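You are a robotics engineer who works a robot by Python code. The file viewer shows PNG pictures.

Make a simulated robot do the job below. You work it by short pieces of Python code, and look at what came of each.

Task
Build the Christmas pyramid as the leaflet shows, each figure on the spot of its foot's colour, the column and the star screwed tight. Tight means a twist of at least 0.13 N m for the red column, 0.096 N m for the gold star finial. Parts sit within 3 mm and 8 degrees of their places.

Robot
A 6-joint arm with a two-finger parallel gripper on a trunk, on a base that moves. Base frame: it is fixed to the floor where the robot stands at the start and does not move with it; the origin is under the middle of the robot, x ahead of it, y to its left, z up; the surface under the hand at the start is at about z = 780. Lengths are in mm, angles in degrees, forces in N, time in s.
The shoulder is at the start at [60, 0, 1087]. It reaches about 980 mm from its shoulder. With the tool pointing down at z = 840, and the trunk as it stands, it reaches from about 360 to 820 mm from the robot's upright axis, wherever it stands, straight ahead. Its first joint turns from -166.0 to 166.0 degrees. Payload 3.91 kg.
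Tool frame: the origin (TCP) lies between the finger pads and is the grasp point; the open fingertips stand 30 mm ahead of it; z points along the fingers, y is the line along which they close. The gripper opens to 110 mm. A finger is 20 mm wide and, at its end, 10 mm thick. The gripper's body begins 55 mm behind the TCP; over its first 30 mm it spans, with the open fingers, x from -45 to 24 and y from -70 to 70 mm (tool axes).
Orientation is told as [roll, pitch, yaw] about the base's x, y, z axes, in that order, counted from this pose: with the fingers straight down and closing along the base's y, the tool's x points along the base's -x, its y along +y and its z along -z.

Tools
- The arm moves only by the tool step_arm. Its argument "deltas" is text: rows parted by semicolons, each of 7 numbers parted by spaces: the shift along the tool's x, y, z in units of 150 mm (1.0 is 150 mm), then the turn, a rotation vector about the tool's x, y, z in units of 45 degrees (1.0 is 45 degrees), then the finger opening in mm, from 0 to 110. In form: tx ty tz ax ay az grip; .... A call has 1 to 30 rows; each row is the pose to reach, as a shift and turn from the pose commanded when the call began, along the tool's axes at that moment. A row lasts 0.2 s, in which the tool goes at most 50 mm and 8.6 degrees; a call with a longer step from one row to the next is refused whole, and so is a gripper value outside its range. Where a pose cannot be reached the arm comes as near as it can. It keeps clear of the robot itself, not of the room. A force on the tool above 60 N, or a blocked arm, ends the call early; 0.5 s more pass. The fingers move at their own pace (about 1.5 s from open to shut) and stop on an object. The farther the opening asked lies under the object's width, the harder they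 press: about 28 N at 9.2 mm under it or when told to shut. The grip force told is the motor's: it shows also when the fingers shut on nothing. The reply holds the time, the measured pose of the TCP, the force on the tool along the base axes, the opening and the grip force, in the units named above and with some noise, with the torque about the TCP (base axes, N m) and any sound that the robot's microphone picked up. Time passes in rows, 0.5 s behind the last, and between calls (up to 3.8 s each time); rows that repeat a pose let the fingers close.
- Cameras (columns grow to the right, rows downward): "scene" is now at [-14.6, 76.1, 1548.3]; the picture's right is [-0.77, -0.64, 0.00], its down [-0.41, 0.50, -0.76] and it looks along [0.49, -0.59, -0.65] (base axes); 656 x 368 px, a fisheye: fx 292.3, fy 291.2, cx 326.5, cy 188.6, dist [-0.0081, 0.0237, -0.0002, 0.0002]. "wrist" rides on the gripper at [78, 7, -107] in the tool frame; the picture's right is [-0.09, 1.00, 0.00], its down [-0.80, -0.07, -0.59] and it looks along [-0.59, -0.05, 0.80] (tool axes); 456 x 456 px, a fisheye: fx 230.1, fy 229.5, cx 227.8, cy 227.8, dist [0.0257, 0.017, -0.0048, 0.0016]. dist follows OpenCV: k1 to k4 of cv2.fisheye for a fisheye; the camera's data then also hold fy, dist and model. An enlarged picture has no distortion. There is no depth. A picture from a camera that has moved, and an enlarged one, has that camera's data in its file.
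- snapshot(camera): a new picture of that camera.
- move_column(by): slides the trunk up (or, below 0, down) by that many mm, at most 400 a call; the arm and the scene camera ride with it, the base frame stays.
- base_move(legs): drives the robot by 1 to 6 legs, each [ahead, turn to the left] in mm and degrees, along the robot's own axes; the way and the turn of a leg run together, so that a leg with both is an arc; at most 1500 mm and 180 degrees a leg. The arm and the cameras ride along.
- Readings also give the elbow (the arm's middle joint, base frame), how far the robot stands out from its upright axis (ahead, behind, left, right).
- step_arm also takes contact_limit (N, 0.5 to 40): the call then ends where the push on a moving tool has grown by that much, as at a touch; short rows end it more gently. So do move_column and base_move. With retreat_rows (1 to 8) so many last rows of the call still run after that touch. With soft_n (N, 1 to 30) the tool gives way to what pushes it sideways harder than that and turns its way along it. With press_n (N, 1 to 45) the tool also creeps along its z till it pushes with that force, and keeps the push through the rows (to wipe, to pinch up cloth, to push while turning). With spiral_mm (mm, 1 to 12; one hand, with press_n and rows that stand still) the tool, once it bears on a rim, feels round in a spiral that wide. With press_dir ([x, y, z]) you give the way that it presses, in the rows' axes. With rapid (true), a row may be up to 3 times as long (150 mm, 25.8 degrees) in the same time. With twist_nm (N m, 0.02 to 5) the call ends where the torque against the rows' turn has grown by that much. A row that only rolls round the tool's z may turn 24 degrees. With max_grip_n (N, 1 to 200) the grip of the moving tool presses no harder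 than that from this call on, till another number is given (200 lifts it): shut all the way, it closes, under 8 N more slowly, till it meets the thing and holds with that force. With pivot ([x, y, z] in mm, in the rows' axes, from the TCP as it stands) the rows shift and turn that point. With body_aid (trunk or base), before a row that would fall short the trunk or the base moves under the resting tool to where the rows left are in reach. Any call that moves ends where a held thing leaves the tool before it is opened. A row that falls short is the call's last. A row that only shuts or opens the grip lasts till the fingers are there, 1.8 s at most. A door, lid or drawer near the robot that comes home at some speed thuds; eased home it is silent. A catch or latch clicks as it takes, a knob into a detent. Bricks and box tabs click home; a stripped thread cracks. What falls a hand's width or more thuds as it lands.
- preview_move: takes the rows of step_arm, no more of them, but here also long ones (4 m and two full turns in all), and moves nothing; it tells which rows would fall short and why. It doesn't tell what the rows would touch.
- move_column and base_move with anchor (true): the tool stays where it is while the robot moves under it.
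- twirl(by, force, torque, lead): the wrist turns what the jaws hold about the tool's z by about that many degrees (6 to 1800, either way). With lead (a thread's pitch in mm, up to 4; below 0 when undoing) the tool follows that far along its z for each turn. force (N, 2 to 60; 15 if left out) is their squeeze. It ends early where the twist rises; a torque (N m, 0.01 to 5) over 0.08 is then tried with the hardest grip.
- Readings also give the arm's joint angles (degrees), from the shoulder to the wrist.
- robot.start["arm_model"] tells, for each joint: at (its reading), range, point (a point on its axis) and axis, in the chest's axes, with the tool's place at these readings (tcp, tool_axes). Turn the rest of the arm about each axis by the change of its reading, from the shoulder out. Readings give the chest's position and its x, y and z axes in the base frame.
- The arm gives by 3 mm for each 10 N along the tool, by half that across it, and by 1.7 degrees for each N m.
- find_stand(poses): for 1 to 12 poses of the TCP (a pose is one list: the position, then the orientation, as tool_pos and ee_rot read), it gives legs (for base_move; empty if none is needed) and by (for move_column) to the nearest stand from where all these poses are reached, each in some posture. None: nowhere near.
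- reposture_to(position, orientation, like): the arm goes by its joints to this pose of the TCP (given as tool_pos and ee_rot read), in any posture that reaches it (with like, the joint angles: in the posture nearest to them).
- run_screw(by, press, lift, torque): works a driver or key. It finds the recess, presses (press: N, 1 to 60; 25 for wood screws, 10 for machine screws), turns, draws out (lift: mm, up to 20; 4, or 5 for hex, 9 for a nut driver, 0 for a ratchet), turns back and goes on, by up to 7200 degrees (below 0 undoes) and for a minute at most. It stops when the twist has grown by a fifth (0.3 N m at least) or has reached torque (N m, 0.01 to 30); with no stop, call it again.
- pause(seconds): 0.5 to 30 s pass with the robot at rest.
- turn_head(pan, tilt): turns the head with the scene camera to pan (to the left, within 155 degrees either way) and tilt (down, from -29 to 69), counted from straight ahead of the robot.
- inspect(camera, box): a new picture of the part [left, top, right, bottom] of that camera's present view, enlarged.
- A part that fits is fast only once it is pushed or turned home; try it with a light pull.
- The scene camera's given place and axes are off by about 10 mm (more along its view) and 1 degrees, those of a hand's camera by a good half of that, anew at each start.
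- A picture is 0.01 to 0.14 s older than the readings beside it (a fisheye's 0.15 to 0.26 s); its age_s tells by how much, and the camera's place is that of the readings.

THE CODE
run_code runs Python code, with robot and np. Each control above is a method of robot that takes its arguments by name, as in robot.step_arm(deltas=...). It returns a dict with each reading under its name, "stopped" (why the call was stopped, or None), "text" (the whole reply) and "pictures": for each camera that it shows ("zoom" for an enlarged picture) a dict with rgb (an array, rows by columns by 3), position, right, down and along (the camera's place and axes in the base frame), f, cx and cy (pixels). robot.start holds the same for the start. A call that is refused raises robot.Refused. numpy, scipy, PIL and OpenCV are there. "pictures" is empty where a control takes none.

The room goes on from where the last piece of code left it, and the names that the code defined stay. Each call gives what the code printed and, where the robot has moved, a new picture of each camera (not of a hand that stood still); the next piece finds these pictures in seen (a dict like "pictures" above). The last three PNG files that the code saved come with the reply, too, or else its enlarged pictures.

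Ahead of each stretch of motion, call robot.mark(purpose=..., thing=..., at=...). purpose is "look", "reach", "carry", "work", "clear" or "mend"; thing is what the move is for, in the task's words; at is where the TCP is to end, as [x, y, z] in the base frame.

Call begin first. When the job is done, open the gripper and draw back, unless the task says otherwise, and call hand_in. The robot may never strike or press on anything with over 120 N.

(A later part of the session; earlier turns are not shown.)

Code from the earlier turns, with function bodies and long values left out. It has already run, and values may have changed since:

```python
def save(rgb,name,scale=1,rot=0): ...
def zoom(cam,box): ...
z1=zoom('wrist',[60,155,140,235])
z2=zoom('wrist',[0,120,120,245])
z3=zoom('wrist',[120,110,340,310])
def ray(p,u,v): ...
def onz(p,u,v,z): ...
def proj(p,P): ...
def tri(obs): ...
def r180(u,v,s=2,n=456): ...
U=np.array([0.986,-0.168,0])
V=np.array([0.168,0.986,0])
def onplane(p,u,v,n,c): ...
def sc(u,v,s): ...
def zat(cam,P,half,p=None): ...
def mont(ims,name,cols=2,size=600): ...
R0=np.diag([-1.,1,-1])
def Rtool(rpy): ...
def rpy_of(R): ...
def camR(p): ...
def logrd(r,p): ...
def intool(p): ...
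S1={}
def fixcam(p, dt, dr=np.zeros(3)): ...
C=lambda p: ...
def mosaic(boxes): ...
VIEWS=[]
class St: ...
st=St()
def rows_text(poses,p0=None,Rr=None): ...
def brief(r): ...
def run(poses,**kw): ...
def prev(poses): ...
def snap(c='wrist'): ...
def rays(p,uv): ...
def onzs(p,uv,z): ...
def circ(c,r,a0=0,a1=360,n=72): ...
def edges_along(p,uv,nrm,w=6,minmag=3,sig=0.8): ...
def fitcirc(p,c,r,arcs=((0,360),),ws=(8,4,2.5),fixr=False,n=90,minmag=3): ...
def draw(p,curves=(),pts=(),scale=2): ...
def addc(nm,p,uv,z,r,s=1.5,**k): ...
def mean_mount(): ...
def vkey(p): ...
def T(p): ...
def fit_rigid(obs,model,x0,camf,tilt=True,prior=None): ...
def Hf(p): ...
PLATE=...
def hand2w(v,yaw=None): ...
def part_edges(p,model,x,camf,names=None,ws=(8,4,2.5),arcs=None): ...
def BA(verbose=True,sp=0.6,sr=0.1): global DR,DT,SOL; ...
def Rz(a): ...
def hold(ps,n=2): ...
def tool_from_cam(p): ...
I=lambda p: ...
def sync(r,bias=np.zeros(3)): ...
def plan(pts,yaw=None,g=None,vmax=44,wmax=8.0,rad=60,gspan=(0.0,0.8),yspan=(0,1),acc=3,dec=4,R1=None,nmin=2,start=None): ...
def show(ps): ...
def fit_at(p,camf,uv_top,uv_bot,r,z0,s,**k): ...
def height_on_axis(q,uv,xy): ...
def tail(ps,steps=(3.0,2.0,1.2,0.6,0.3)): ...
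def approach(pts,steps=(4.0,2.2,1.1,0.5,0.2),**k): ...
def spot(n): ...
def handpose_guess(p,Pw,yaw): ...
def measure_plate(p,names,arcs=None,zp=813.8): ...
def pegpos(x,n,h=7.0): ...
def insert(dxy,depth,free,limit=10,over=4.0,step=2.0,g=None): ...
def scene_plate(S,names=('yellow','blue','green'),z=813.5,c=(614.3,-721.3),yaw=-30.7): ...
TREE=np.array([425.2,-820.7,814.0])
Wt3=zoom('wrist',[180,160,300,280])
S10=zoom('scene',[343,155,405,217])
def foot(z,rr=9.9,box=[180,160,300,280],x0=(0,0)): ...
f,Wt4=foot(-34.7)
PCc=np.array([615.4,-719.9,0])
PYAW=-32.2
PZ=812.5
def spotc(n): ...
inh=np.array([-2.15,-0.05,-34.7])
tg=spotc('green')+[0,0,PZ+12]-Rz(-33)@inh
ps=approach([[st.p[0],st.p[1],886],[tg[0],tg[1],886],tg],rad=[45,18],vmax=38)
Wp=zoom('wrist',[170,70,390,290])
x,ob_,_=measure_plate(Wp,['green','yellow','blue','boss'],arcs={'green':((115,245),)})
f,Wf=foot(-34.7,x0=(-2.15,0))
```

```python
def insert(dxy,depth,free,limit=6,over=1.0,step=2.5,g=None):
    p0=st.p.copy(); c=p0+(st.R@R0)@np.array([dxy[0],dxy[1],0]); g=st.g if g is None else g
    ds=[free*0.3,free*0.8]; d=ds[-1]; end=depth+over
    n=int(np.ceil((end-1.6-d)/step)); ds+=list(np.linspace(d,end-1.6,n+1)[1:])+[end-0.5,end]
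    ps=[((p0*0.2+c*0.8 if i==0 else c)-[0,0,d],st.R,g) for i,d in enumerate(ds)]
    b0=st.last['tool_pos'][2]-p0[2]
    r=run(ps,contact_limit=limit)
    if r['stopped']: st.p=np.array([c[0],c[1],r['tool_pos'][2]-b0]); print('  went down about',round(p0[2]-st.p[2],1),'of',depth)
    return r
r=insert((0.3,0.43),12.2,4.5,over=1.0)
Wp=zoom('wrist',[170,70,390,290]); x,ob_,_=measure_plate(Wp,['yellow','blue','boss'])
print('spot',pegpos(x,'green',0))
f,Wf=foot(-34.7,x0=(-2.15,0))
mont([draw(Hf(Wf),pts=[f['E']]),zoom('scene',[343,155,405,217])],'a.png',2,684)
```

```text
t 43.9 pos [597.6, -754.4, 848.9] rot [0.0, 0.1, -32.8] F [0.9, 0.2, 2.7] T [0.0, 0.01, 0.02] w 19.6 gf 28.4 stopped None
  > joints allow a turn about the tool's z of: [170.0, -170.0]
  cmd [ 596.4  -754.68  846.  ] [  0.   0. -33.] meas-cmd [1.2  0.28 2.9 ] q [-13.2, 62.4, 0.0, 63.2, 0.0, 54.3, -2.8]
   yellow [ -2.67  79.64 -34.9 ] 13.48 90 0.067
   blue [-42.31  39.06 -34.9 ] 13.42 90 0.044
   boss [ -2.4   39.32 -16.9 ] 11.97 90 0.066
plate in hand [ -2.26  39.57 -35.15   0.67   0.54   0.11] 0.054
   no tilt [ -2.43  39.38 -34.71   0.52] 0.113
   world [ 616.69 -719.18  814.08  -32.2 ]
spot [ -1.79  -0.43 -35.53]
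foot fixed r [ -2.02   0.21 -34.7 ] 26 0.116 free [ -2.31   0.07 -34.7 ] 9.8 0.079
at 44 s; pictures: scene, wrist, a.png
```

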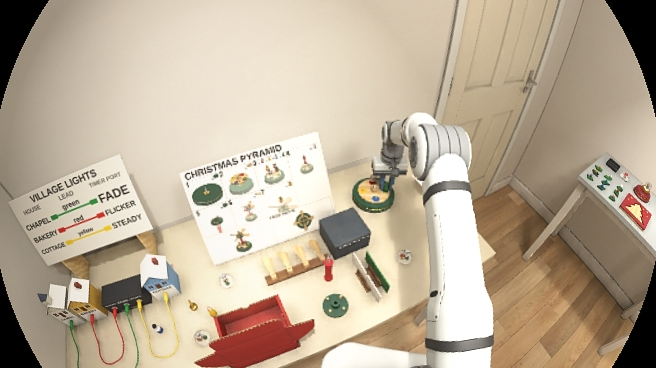

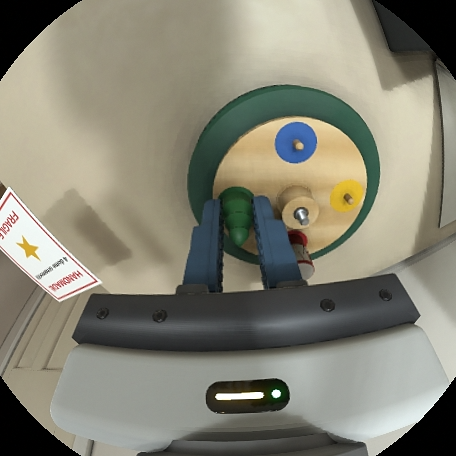

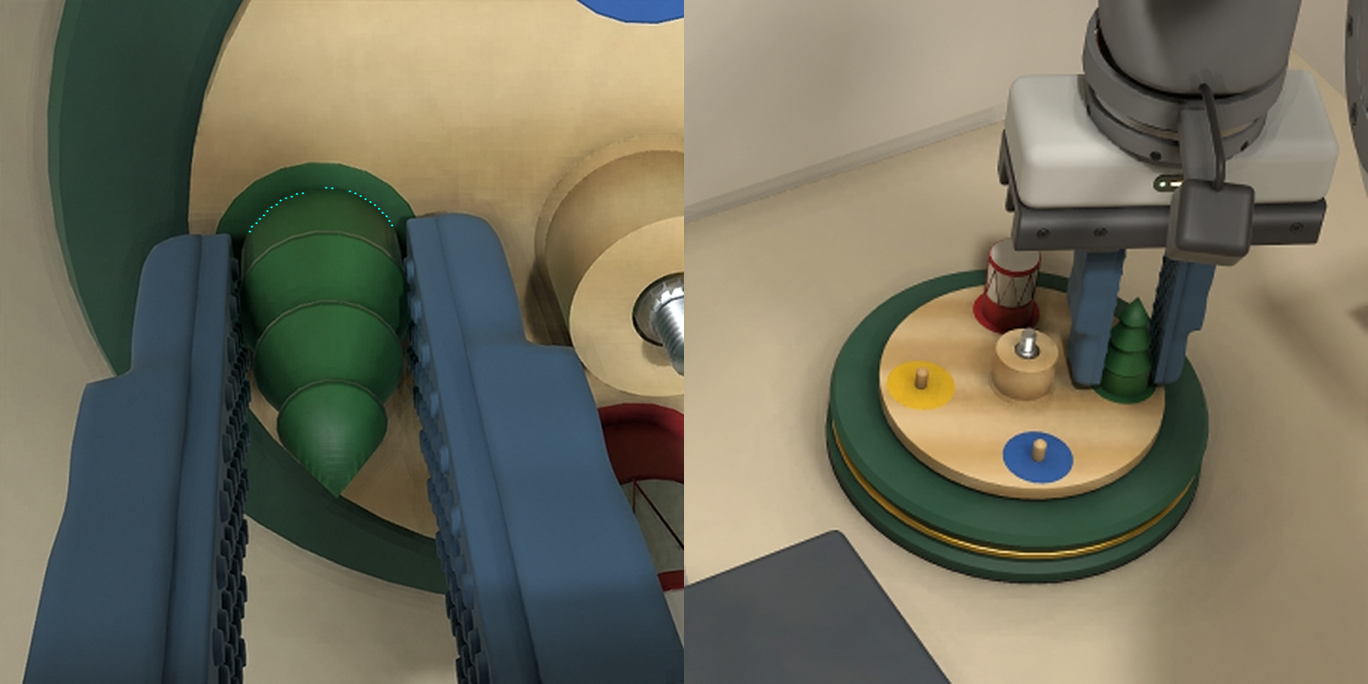

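```python
SL=zoom('scene',[182,288,226,332]); SL2=zoom('scene',[140,308,180,348])
mont([SL,SL2,VIEWS[0]['tiles'][3],z1],'a.png',2,684)
for nm,z,u,v,h in [('star',z1,272,240,780),('angel',z1,495,372,780),('dome1',z1,617,135,780),('dome2',z1,372,563,780),('blue',z3,732,465,780),('box c2',z2,197,357,780),('column',z2,785,362,780)]:
    print(nm,onz(C(z),*r180(u,v),h))
```

```text
star [570.01 -28.47 780.  ]
angel [521.68 -73.   780.  ]
dome1 [ 597.62 -150.49  780.  ]
dome2 [470.04 -13.22 780.  ]
blue [547.69  98.95 780.  ]
box c2 [481.13 -83.19 780.  ]
column [ 448.37 -413.    780.  ]
at 44 s; pictures: a.png
```

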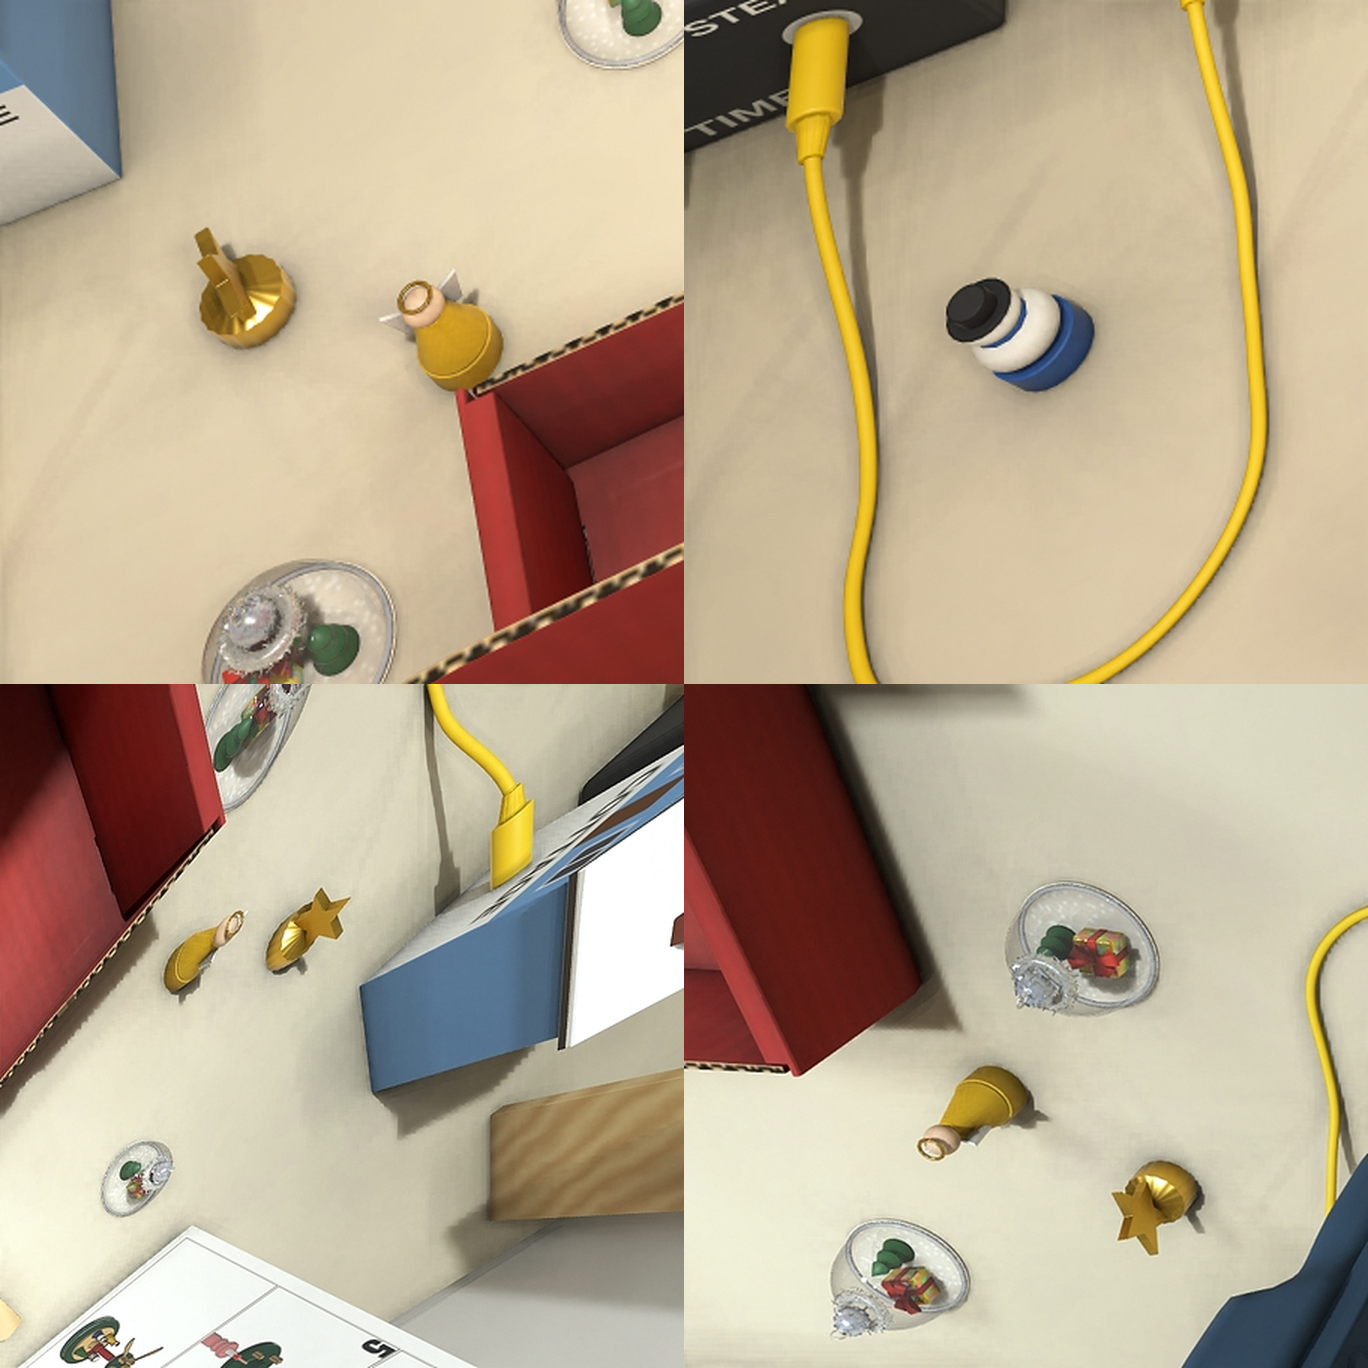

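```python
t3=C(VIEWS[0]['tiles'][3]); z1c=C(z1); sS=684/656
def A(u,v): return (SL,*sc(u,v,sS))
def B(u,v): return (t3,*sc(u,v-684,1.5))
def Cc(u,v): return (z1c,*sc(u-684,v-684,1.5))
print('halo',tri([B(235,923),Cc(932,1147)]),tri([A(414,298),Cc(932,1147)]))
print('star tip',tri([B(350,899),Cc(1113,1234)]))
print('box top corner',tri([B(225,824),Cc(794,1075)]),tri([A(457,392),Cc(794,1075)]))
print('cottage corner',onz(*B(360,986),780),onz(*A(121,178),780),onz(*B(373,1094),780))
for uv in [(577,872),(566,1049)]:
    print('eave',onplane(*B(*uv),V,onz(*B(360,986),780)@V-4))
S1l=S1['left']
print('cottage front', onz(S1l,810-656,878-656,780),onz(S1l,985-656,810-656,780))
c0=onz(S1l,985-656,810-656,780)
print('eave front', onplane(S1l,902-656,725-656,U,c0@U-4),'ridge',onplane(S1l,752-656,730-656,U,c0@U-4),'eave2',onplane(S1l,686-656,805-656,U,c0@U-4))
f=fitcirc(z1c,[521.7,-73,780],10,ws=(8,3,2),arcs=((70,170),),fixr=True); print('angel foot',f['c'],f['rms'])
f=fitcirc(z1c,[570,-28.5,780],12,ws=(8,3,2),arcs=((70,190),)); print('star foot',f['c'],f['r'],f['rms'])
print('wings',onz(*A(380,321),810),onz(*A(455,270),810),'halo',onz(*A(414,298),822))
print('snow hat',onz(SL2,*sc(968-684,305,sS),823),'foot',onz(SL2,*sc(1045-684,345,sS),783), 'angel foot', onz(*A(462,350),783))
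for uv in [(812,165),(868,440),(860,660),(1195,10),(1243,200),(1258,440),(1200,600)]: print('lead',onz(SL2,*sc(uv[0]-684,uv[1],sS),782))
print('timer',onz(SL2,*sc(1004-684,25,sS),780),onz(SL2,*sc(0,152,sS),780))
```

```text
halo (array([521.56, -72.43, 822.36]), [0.51, 0.51]) (array([520.1 , -76.11, 816.04]), [4.71, 4.71])
star tip (array([566.4 , -27.71, 819.4 ]), [0.82, 0.82])
box top corner (array([478.9 , -79.64, 848.16]), [0.41, 0.41]) (array([476.71, -83.12, 842.35]), [4.77, 4.77])
cottage corner [628.9   -4.59 780.  ] [616.2   -8.46 780.  ] [699.   -15.88 780.  ]
eave [624.17  -7.84 881.73]
eave [701.17 -20.96 882.76]
cottage front [628.6   69.99 780.  ] [615.81  -7.77 780.  ]
eave front [611.19 -11.07 881.88] ridge [618.56  32.2  916.96] eave2 [625.69  74.05 880.78]
angel foot [522.34 -71.58 780.  ] 0.31708501401817973
star foot [570.74 -26.73 780.  ] 13.075638310218475 0.16534859727412937
wings [517.07 -65.94 810.  ] [519.16 -87.02 810.  ] halo [511.6  -77.46 822.  ]
snow hat [535.25  92.13 823.  ] foot [536.37  92.96 783.  ] angel foot [510.73 -77.91 783.  ]
lead [619.91 139.73 782.  ]
lead [538.49 134.07 782.  ]
lead [487.66 140.69 782.  ]
lead [605.53  45.49 782.  ]
lead [545.21  43.7  782.  ]
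lead [483.15  51.35 782.  ]
lead [454.82  69.88 782.  ]
timer [632.49  91.88 780.  ] [644.46 169.5  780.  ]
at 44 s; pictures: none, as the robot has not moved
```

```python
robot.mark(purpose='clear',thing='tree figure',at=[596.4,-754.7,900])
r=run([(st.p+[0,0,0.6],st.R,28)])
ANG=np.array([520.5,-72.0,813.5])
ps=approach([[st.p[0],st.p[1],912],[ANG[0],ANG[1],905],ANG],yaw=5,g=38,gspan=(0.15,0.6),yspan=(0.08,0.85),rad=[20,35],vmax=48,steps=(4,1.8,0.6))
show(ps); prev(ps)
robot.mark(purpose='reach',thing='angel figure',at=ANG.tolist())
r=run(ps)
Wa=zoom('wrist',[180,160,300,280]); save(Wa['rgb'],'a.png',2); print(tool_from_cam(Wa))
S11=zoom('scene',[343,155,405,217]); S12=zoom('scene',[130,200,270,340]); mont([S11,S12],'b.png',2,656)
```

```text
t 44.9 pos [597.8, -753.6, 847.5] rot [0.1, 0.1, -32.8] F [-1.0, 0.1, -0.2] T [0.0, 0.0, 0.0] w 28.5 gf 0.1 stopped None
  > joints allow a turn about the tool's z of: [170.0, -170.0]
  cmd [ 596.4  -754.68  846.6 ] [  0.   0. -33.] meas-cmd [1.4  1.08 0.9 ] q [-13.2, 62.3, 0.0, 63.6, 0.1, 54.1, -2.8]
    [ 596.4  -754.68  857.72] -33.0 28.0
    [ 596.4  -754.68  884.71] -33.0 28.0
    [ 593.84 -731.6   911.76] -32.1 28.0
    [ 588.57 -684.26  911.28] -29.2 28.2
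    [ 583.31 -636.92  910.79] -26.3 29.5
    [ 578.04 -589.57  910.31] -23.4 30.8
    [ 572.78 -542.23  909.82] -20.5 32.1
    [ 567.52 -494.89  909.34] -17.7 33.4
    [ 562.25 -447.54  908.85] -14.8 34.6
    [ 556.99 -400.2   908.37] -11.9 35.9
    [ 551.73 -352.85  907.88] -9.0 37.2
    [ 546.46 -305.51  907.39] -6.1 38.0
    [ 541.2  -258.17  906.91] -3.3 38.0
    [ 535.93 -210.82  906.42] -0.4 38.0
    [ 530.67 -163.48  905.94] 2.5 38.0
    [ 525.41 -116.14  905.45] 5.0 38.0
    [520.87 -75.32 888.29] 5.0 38.0
    [520.5  -72.   847.62] 5.0 38.0
    [520.5  -72.   826.11] 5.0 38.0
    [520.5 -72.  819.9] 5.0 38.0
    [520.5 -72.  815.9] 5.0 38.0
    [520.5 -72.  814.1] 5.0 38.0
    [520.5 -72.  813.5] 5.0 38.0
23 rows: every row is in reach
t 49.7 pos [521.2, -70.5, 814.4] rot [0.1, -0.2, 5.0] F [0.3, -0.3, -0.6] T [0.0, 0.0, 0.03] w 37.5 gf 0.0 stopped None
  > joints allow a turn about the tool's z of: [140.0, -190.0]
  cmd [520.5 -72.  813.5] [0. 0. 5.] meas-cmd [0.7 1.5 0.9] q [-78.4, 50.5, 0.0, 97.2, 0.1, 32.2, 24.7]
(array([521.24, -71.64, 814.26]), array([ 0.1 , -0.24,  5.09]))
at 50 s; pictures: scene, wrist, a.png, b.png
```

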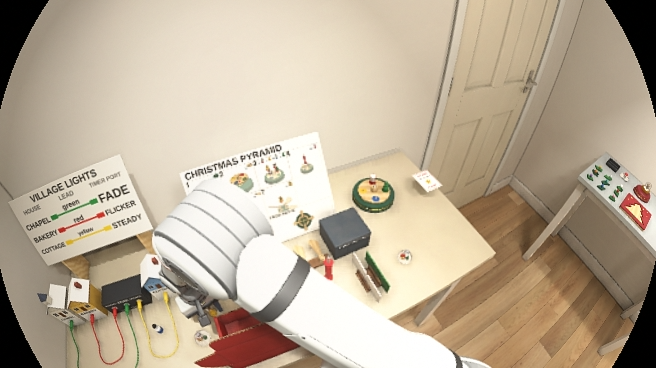

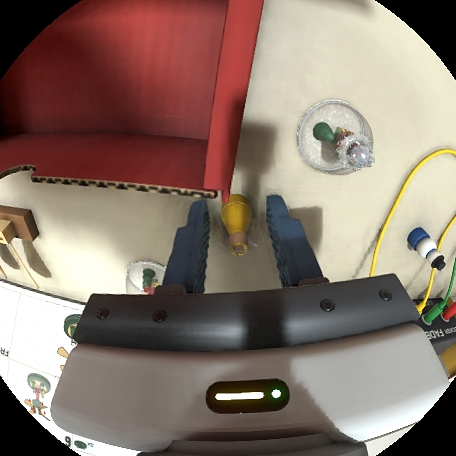

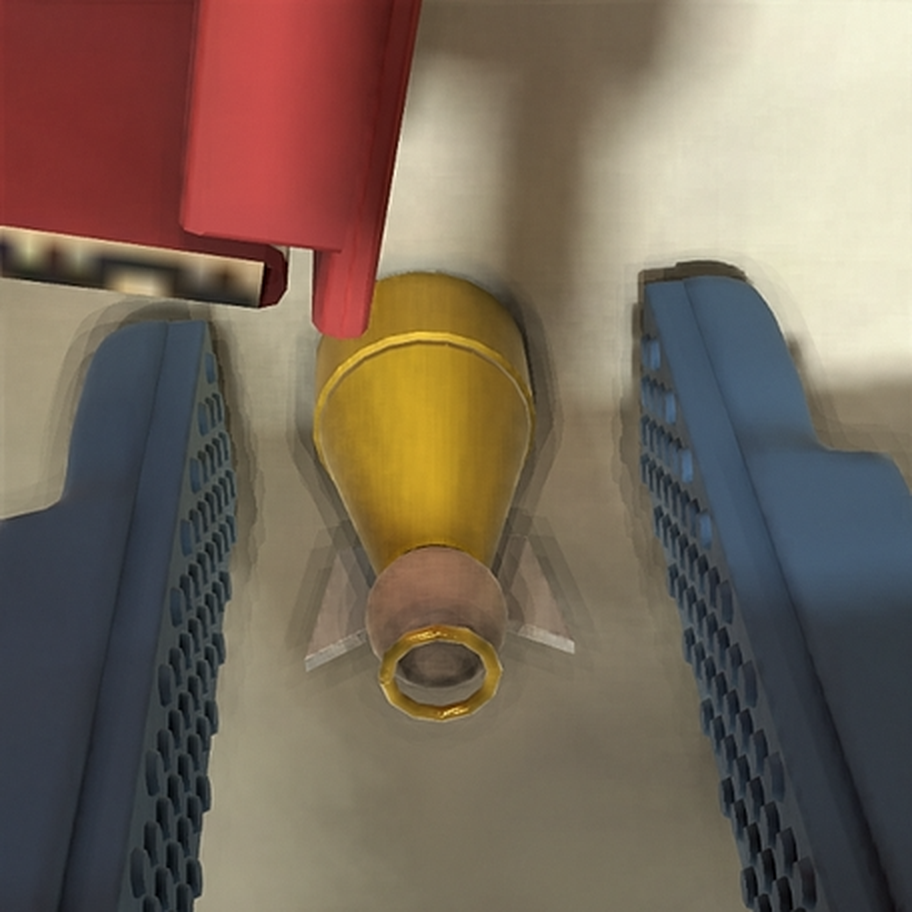

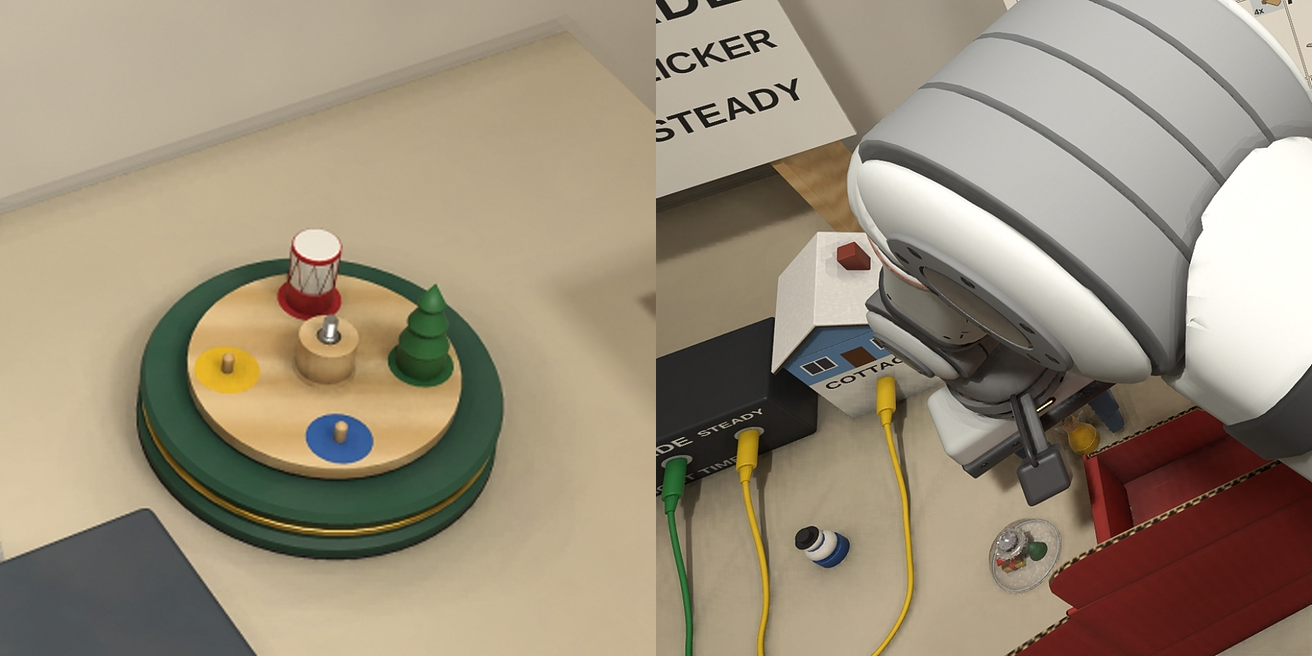

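```python
f,_=foot(-35,x0=(1,-0.3))
q=Hf(Wa)
for z in (0,-3,-6): print(onz(q,*sc(306,664,2),z),onz(q,*sc(574,646,2),z))
print('halo',height_on_axis(q,sc(441,673,2),f['c'][:2]))
Ws=zoom('wrist',[380,208,456,284]); save(Ws['rgb'],'a.png',2)
```

```text
foot fixed r [ -0.    -0.87 -35.  ] 26 0.089 free [  0.    -0.98 -35.  ] 9.94 0.089
[  6.24 -11.55   0.  ] [6.31 9.96 0.  ]
[  8.82 -11.92  -3.  ] [ 8.9  10.24 -3.  ]
[ 11.4  -12.28  -6.  ] [11.48 10.52 -6.  ]
halo [-0.   -0.66  9.3 ]
at 50 s; pictures: a.png
```

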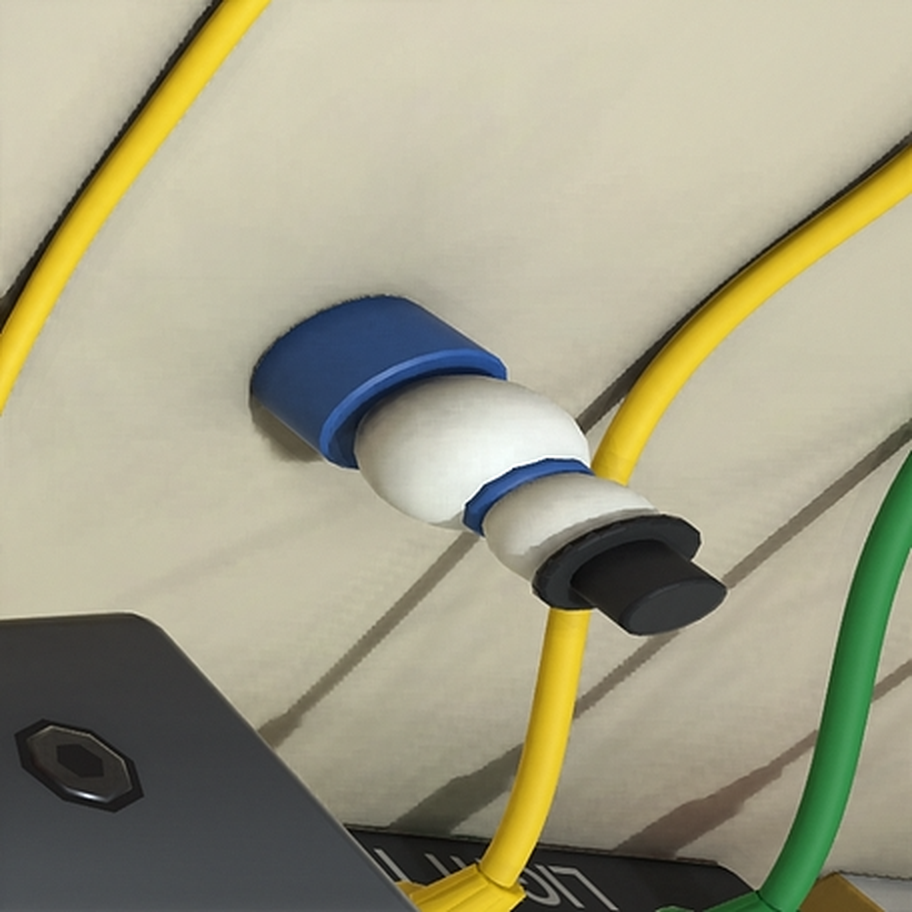

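```python
tg=hand2w([-2.5,-0.8,0])
r=run([(tg,st.R,32),(tg,st.R,8)])
f,Wf=foot(-34.9,x0=(2.5,0))
Ws=zoom('wrist',[380,208,456,284]); q=Hf(Ws)
g=Rz(-5)@(np.array([547.7,98.9,0])-st.p); 
fs=fitcirc(q,[g[0],g[1],-34.9],9.9,ws=(25,8,3,2),arcs=((170,310),),fixr=True); SNOW=hand2w(fs['c']); print('snowman',fs['c'],fs['rms'],SNOW)
mont([draw(Hf(Wf),pts=[f['E']],curves=[np.array([[f['c'][0],f['c'][1],-34.9+h] for h in np.arange(0,45,1.0)])]),draw(q,pts=[fs['E']],curves=[np.array([[fs['c'][0],fs['c'][1],-34.9+h] for h in np.arange(0,47,1.0)])])],'a.png',2,684)
```

```text
t 50.4 pos [519.1, -72.4, 815.1] rot [0.1, -0.2, 5.0] F [0.3, -0.5, 0.1] T [-0.03, -0.01, 0.01] w 19.3 gf 28.0 stopped None
  > joints allow a turn about the tool's z of: [140.0, -190.0]
  cmd [518.08 -73.01 813.5 ] [0. 0. 5.] meas-cmd [1.02 0.61 1.6 ] q [-78.4, 50.2, 0.0, 97.8, 0.0, 31.8, 24.7]
foot fixed r [  2.27   0.31 -34.9 ] 29 0.114 free [  2.19   0.37 -34.9 ] 9.85 0.083
snowman [ 44.49 167.75 -34.9 ] 0.09400500166641491 [547.78  97.97 778.6 ]
at 50 s; pictures: scene, wrist, a.png
```

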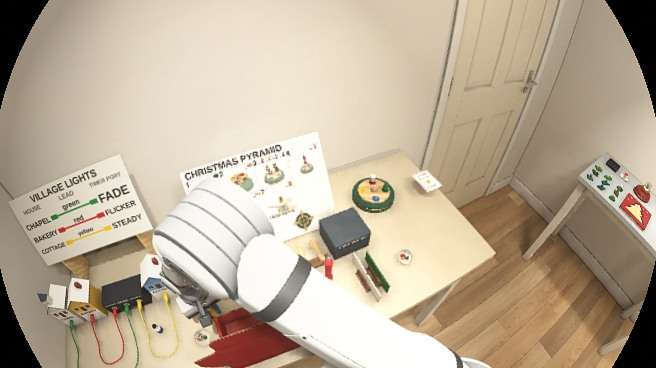

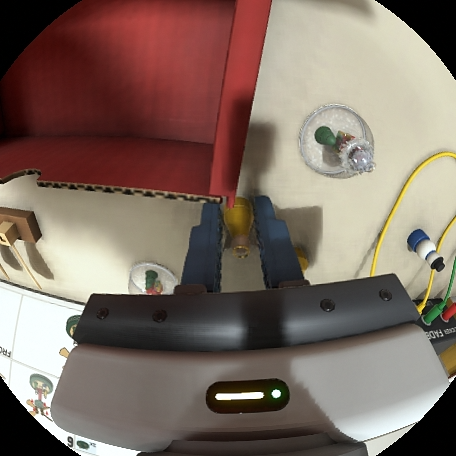

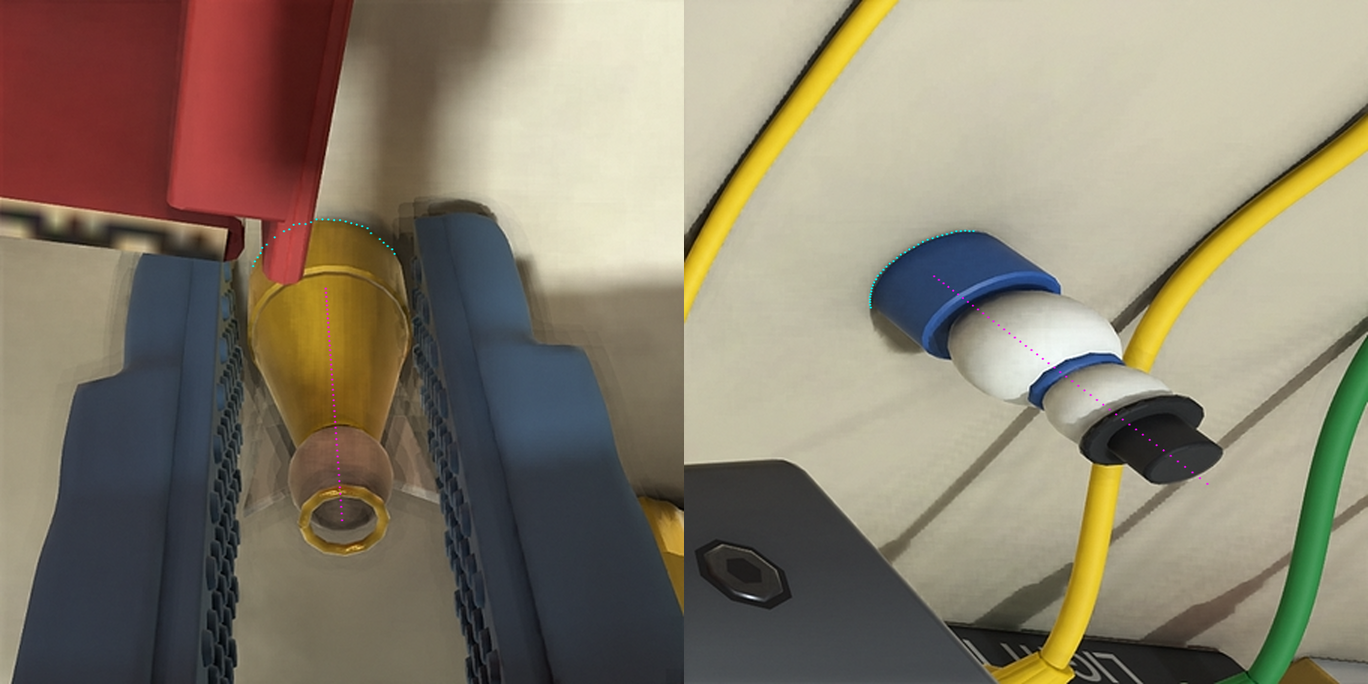

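```python
PCc=np.array([615.9,-719.6,0])
inh=np.array([2.3,0,-34.9])
tg=spotc('yellow')+[0,0,PZ+12]-Rz(-32.5)@inh
ps=approach([[st.p[0],st.p[1],905],[tg[0],tg[1],903],tg],yaw=-32.5,yspan=(0.15,0.88),rad=[30,25],vmax=47)
prev(ps)
robot.mark(purpose='carry',thing='angel figure',at=[float(tg[0]),float(tg[1]),847])
r=run(ps)
Wp=zoom('wrist',[85,70,305,290]); x,ob_,_=measure_plate(Wp,['yellow','blue','boss','rim'],arcs={'yellow':((115,245),),'rim':((125,240),)})
print('peg',pegpos(x,'yellow'))
f,Wf=foot(-34.9,x0=(2.3,0))
mont([draw(Hf(Wp),pts=[o[2] for o in ob_]),draw(Hf(Wf),pts=[f['E']],curves=[np.array([[f['c'][0],f['c'][1],-34.9+h] for h in np.arange(0,45,1.0)])])],'a.png',2,684)
```

```text
24 rows: every row is in reach
t 55.3 pos [636.4, -684.6, 861.9] rot [0.2, 0.0, -32.7] F [0.4, -0.4, -0.5] T [-0.01, 0.0, 0.02] w 19.2 gf 27.9 stopped None
  > joints allow a turn about the tool's z of: [170.0, -170.0]
  cmd [ 635.28 -684.52  859.4 ] [  0.    0.  -32.5] meas-cmd [ 1.12 -0.08  2.5 ] q [-19.7, 60.5, 0.0, 64.9, 0.3, 54.5, 3.5]
   yellow [  2.33  -0.39 -48.03] 13.47 32 0.081
   blue [-37.24 -40.8  -48.03] 13.42 90 0.045
   boss [  2.62 -40.33 -30.03] 11.98 87 0.093
   rim [  2.55 -40.42 -48.03] 55.82 28 0.075
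plate in hand [  2.76 -40.45 -48.19   0.53  -0.23   0.01] 0.086
   no tilt [  2.75 -40.39 -48.17   0.62] 0.087
   world [ 617.29 -720.3   813.45  -32.11]
peg [  2.39  -0.42 -41.35]
foot fixed r [  2.34   0.   -34.9 ] 30 0.039 free [  2.41  -0.02 -34.9 ] 9.96 0.044
at 55 s; pictures: scene, wrist, a.png
```

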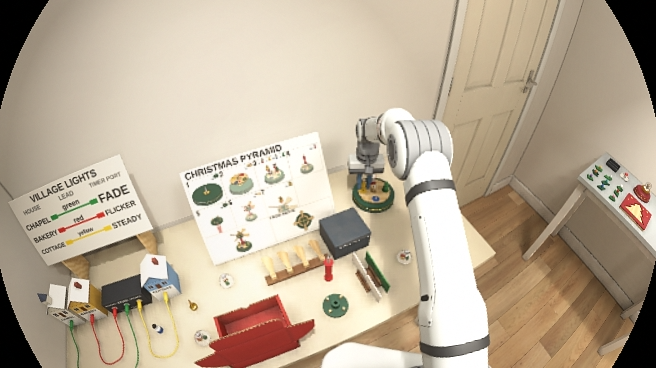

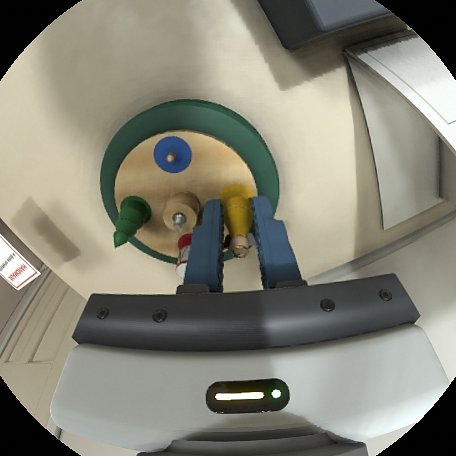

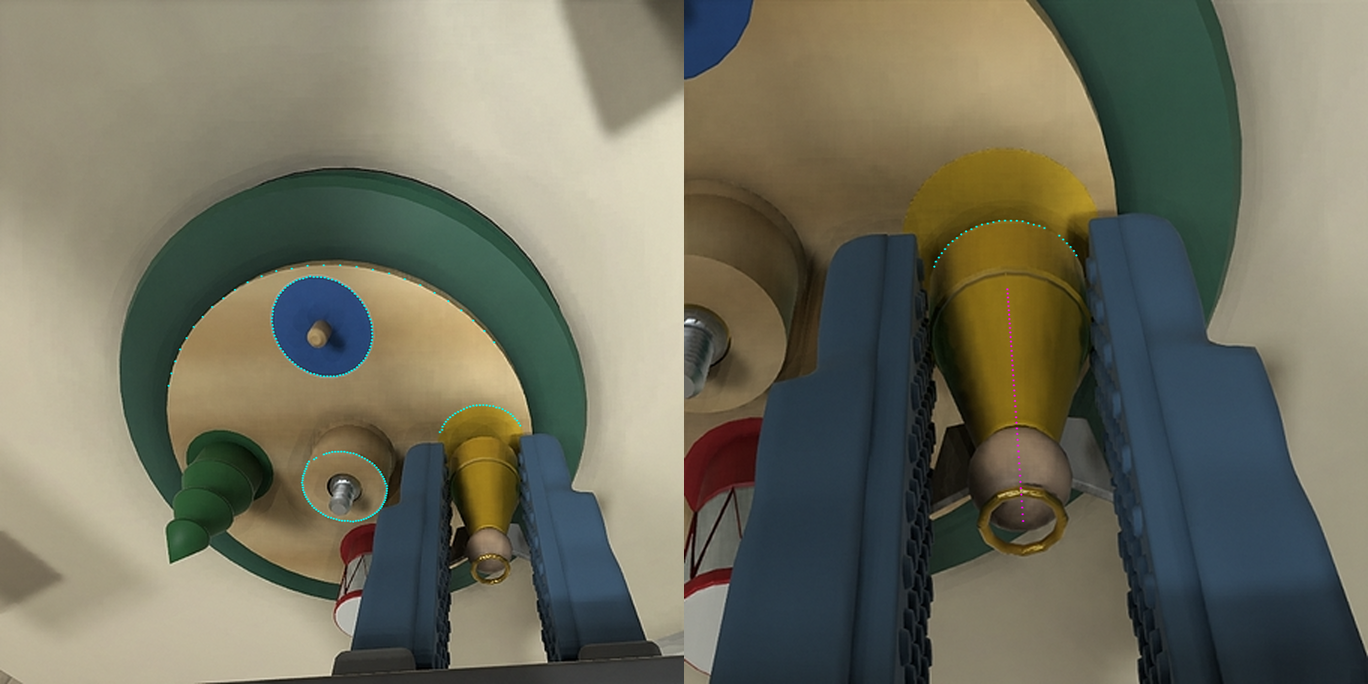

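```python
r=insert((0.05,-0.35),12.5,4.5,over=1.0)
Wp=zoom('wrist',[85,70,305,290]); x,ob_,_=measure_plate(Wp,['blue','boss','rim'],arcs={'rim':((125,240),)})
print('spot',pegpos(x,'yellow',0))
Wf=zoom('wrist',[180,160,300,280])
mont([Wf,zoom('scene',[343,155,405,217])],'a.png',2,684)
```

```text
t 57.1 pos [636.8, -685.1, 848.7] rot [0.1, -0.1, -32.7] F [-0.7, 0.6, 2.5] T [-0.02, -0.01, -0.01] w 19.2 gf 27.6 stopped None
  > joints allow a turn about the tool's z of: [170.0, -170.0]
  cmd [ 635.13 -684.84  845.9 ] [  0.    0.  -32.5] meas-cmd [ 1.67 -0.26  2.8 ] q [-19.7, 61.6, 0.0, 64.9, 0.3, 53.4, 3.5]
   blue [-37.63 -39.94 -35.86] 13.44 90 0.045
   boss [  2.29 -39.81 -17.86] 12.0 65 0.104
   rim [  2.36 -39.86 -35.86] 56.03 28 0.091
plate in hand [  2.33 -39.88 -35.83   0.09  -0.39  -0.07] 0.089
   no tilt [  2.28 -39.76 -35.77   0.23] 0.094
   world [ 615.59 -719.71  813.68  -32.6 ]
spot [  2.27   0.12 -36.1 ]
at 57 s; pictures: scene, wrist, a.png
```

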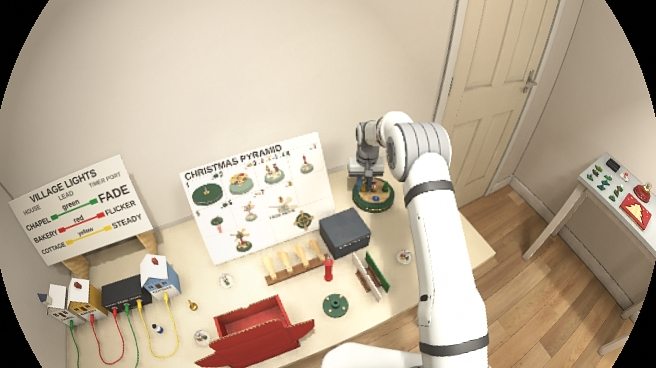

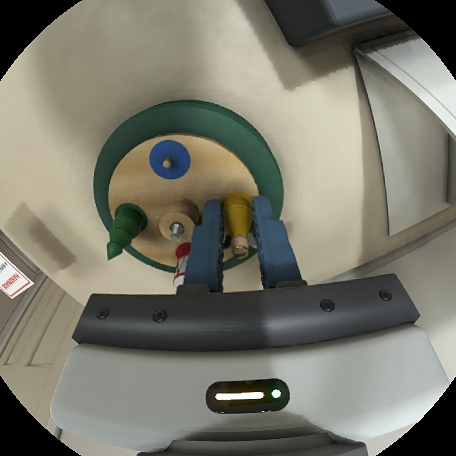

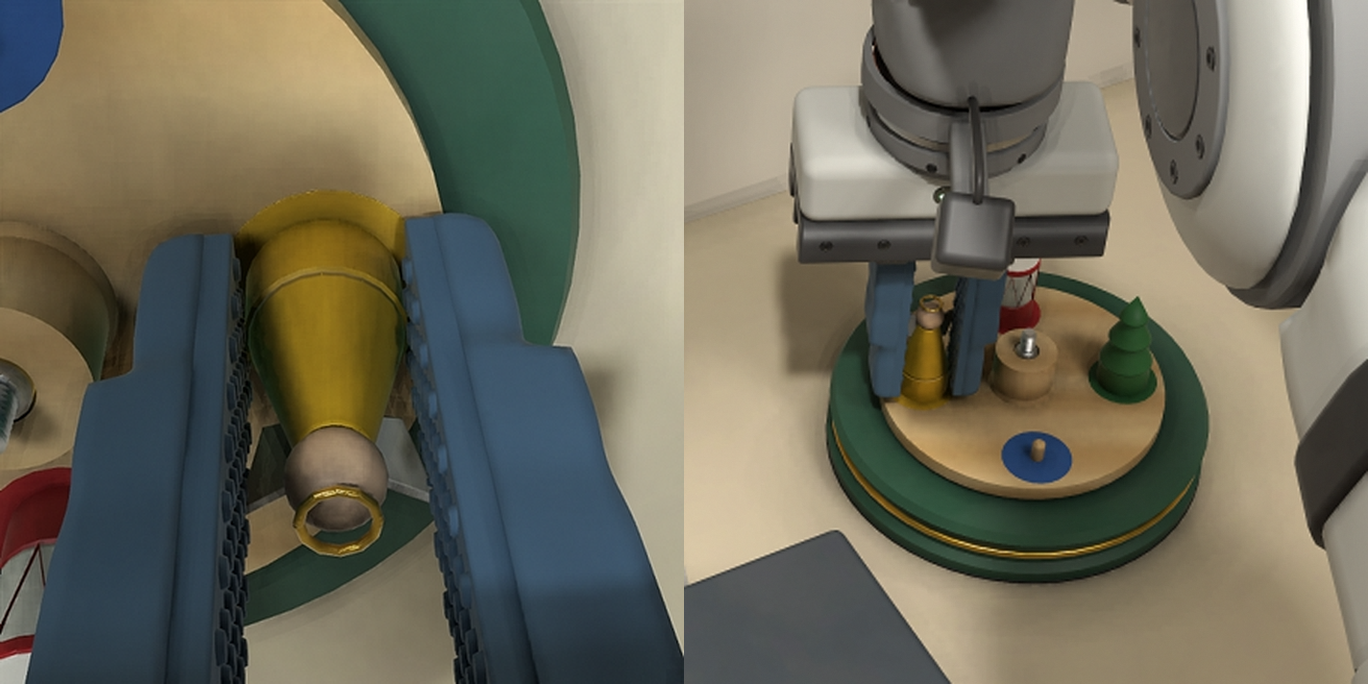

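```python
robot.mark(purpose='clear',thing='angel figure',at=[635,-685,900])
r=run([(st.p+[0,0,0.6],st.R,28)])
SN=np.array([547.6,98.0,813.3])
ps=approach([[st.p[0],st.p[1],910],[570,-380,908],[SN[0],SN[1],905],SN],yaw=-8,g=35,gspan=(0.15,0.6),yspan=(0.08,0.7),rad=[20,200,35],vmax=49,steps=(4,1.8,0.6))
prev(ps)
robot.mark(purpose='reach',thing='snowman figure',at=SN.tolist())
r=run(ps)
f,Wf=foot(-35,x0=(0,0)); print(tool_from_cam(Wf))
Wst=zoom('wrist',[40,190,140,290])
mont([draw(Hf(Wf),pts=[f['E']]),Wst,zoom('scene',[343,155,405,217]),zoom('scene',[110,230,230,350])],'a.png',2,684)
```

```text
t 57.9 pos [635.1, -683.7, 848.4] rot [0.1, 0.0, -32.7] F [0.4, -0.2, 0.1] T [0.02, 0.0, 0.02] w 28.1 gf 0.1 stopped None
  > joints allow a turn about the tool's z of: [170.0, -170.0]
  cmd [ 635.13 -684.84  846.5 ] [  0.    0.  -32.5] meas-cmd [-0.03  1.14  1.9 ] q [-19.7, 61.5, 0.0, 65.2, 0.2, 53.2, 3.5]
25 rows: every row is in reach
t 63.0 pos [549.3, 99.8, 815.2] rot [0.0, -0.3, -8.0] F [-0.4, -0.2, 0.1] T [0.0, 0.0, 0.03] w 35.4 gf 0.0 stopped None
  > joints allow a turn about the tool's z of: [120.0, -220.0]
  cmd [547.6  98.  813.3] [ 0.  0. -8.] meas-cmd [1.7 1.8 1.9] q [-89.8, 63.9, 0.0, 65.9, -0.2, 49.9, 49.2]
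foot fixed r [ -0.94   1.01 -35.  ] 31 0.05 free [ -0.82   1.03 -35.  ] 10.0 0.065
(array([549.07,  98.4 , 816.27]), array([ 0.05, -0.39, -7.89]))
at 63 s; pictures: scene, wrist, a.png
```

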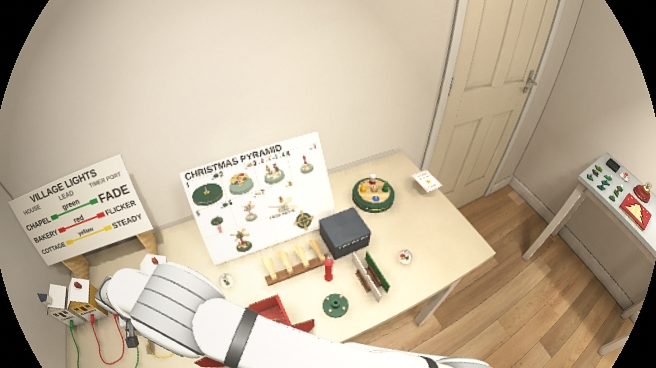

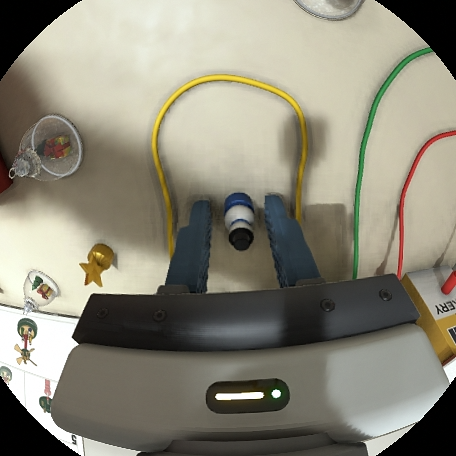

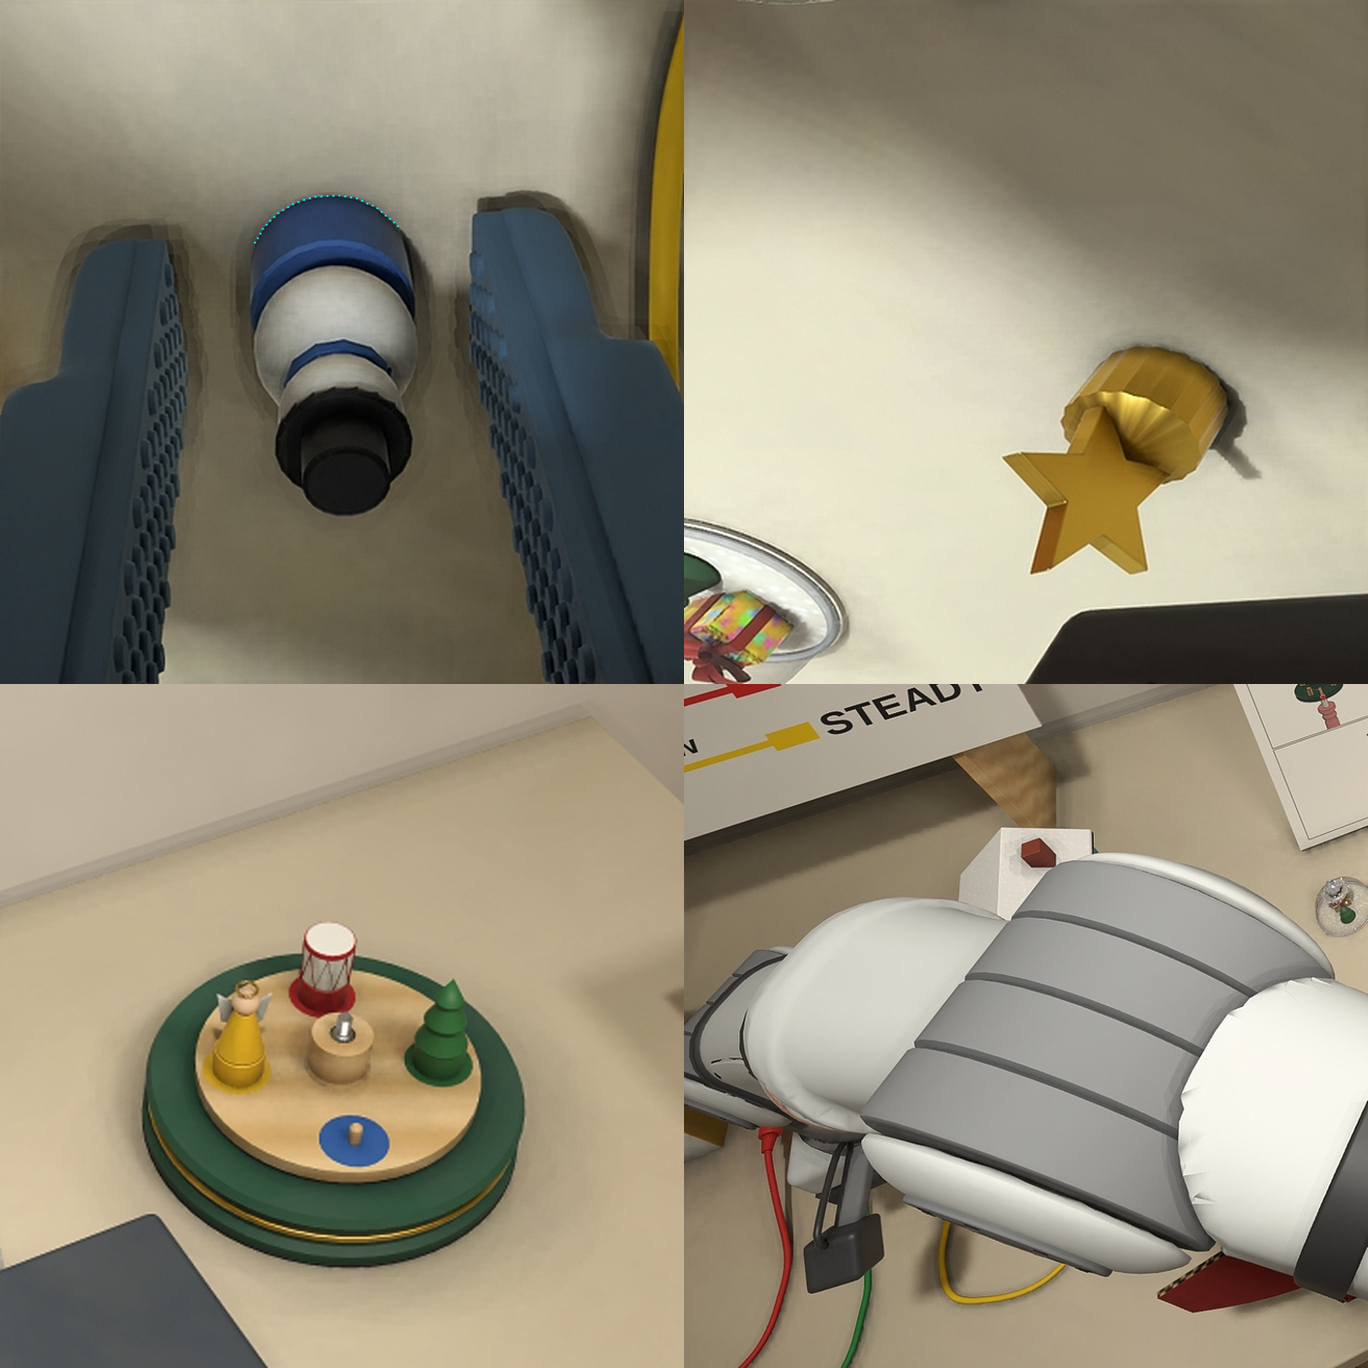

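```python
tg=hand2w([-0.5,1.0,0])
r=run([(tg,st.R,30),(tg,st.R,8),(tg,st.R,8)])
f,Wf=foot(-35.2,x0=(-0.4,0)); print(tool_from_cam(Wf))
Wst=zoom('wrist',[60,225,136,301]); q=Hf(Wst)
g=Rz(8)@(np.array([570.7,-26.7,0])-st.p)
fs=fitcirc(q,[g[0],g[1],-35.2],12.5,ws=(20,8,3,2),arcs=((60,190),)); STAR=hand2w(fs['c']); print('star',fs['c'],fs['r'],fs['rms'],STAR)
stW=dict(p=st.p.copy(),R=st.R.copy(),W=Wst)
mont([draw(Hf(Wf),pts=[f['E']],curves=[np.array([[f['c'][0],f['c'][1],-35.2+h] for h in np.arange(0,45,1.0)])]),draw(q,pts=[fs['E']],curves=[np.array([[fs['c'][0],fs['c'][1],-35.2+h] for h in np.arange(0,47,2.0)])])],'a.png',2,684)
```

```text
t 63.9 pos [548.2, 100.7, 814.3] rot [0.0, -0.3, -8.0] F [0.3, -0.4, 0.6] T [0.0, 0.02, 0.02] w 18.7 gf 27.7 stopped None
  > mean force: [-0.07, 0.09, 0.15]
  > joints allow a turn about the tool's z of: [120.0, -220.0]
  cmd [547.24  99.06 813.3 ] [ 0.  0. -8.] meas-cmd [0.96 1.64 1.  ] q [-89.9, 64.0, 0.0, 65.9, -0.2, 49.8, 49.3]
foot fixed r [  1.09   0.07 -35.2 ] 31 0.065 free [  1.41   0.09 -35.2 ] 10.16 0.056
(array([547.72, 100.15, 815.03]), array([ 0.16, -0.37, -8.01]))
star [  39.53 -123.21  -35.2 ] 13.812035737687495 0.1576659794589407 [569.24 -28.45 778.1 ]
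at 64 s; pictures: scene, wrist, a.png
```

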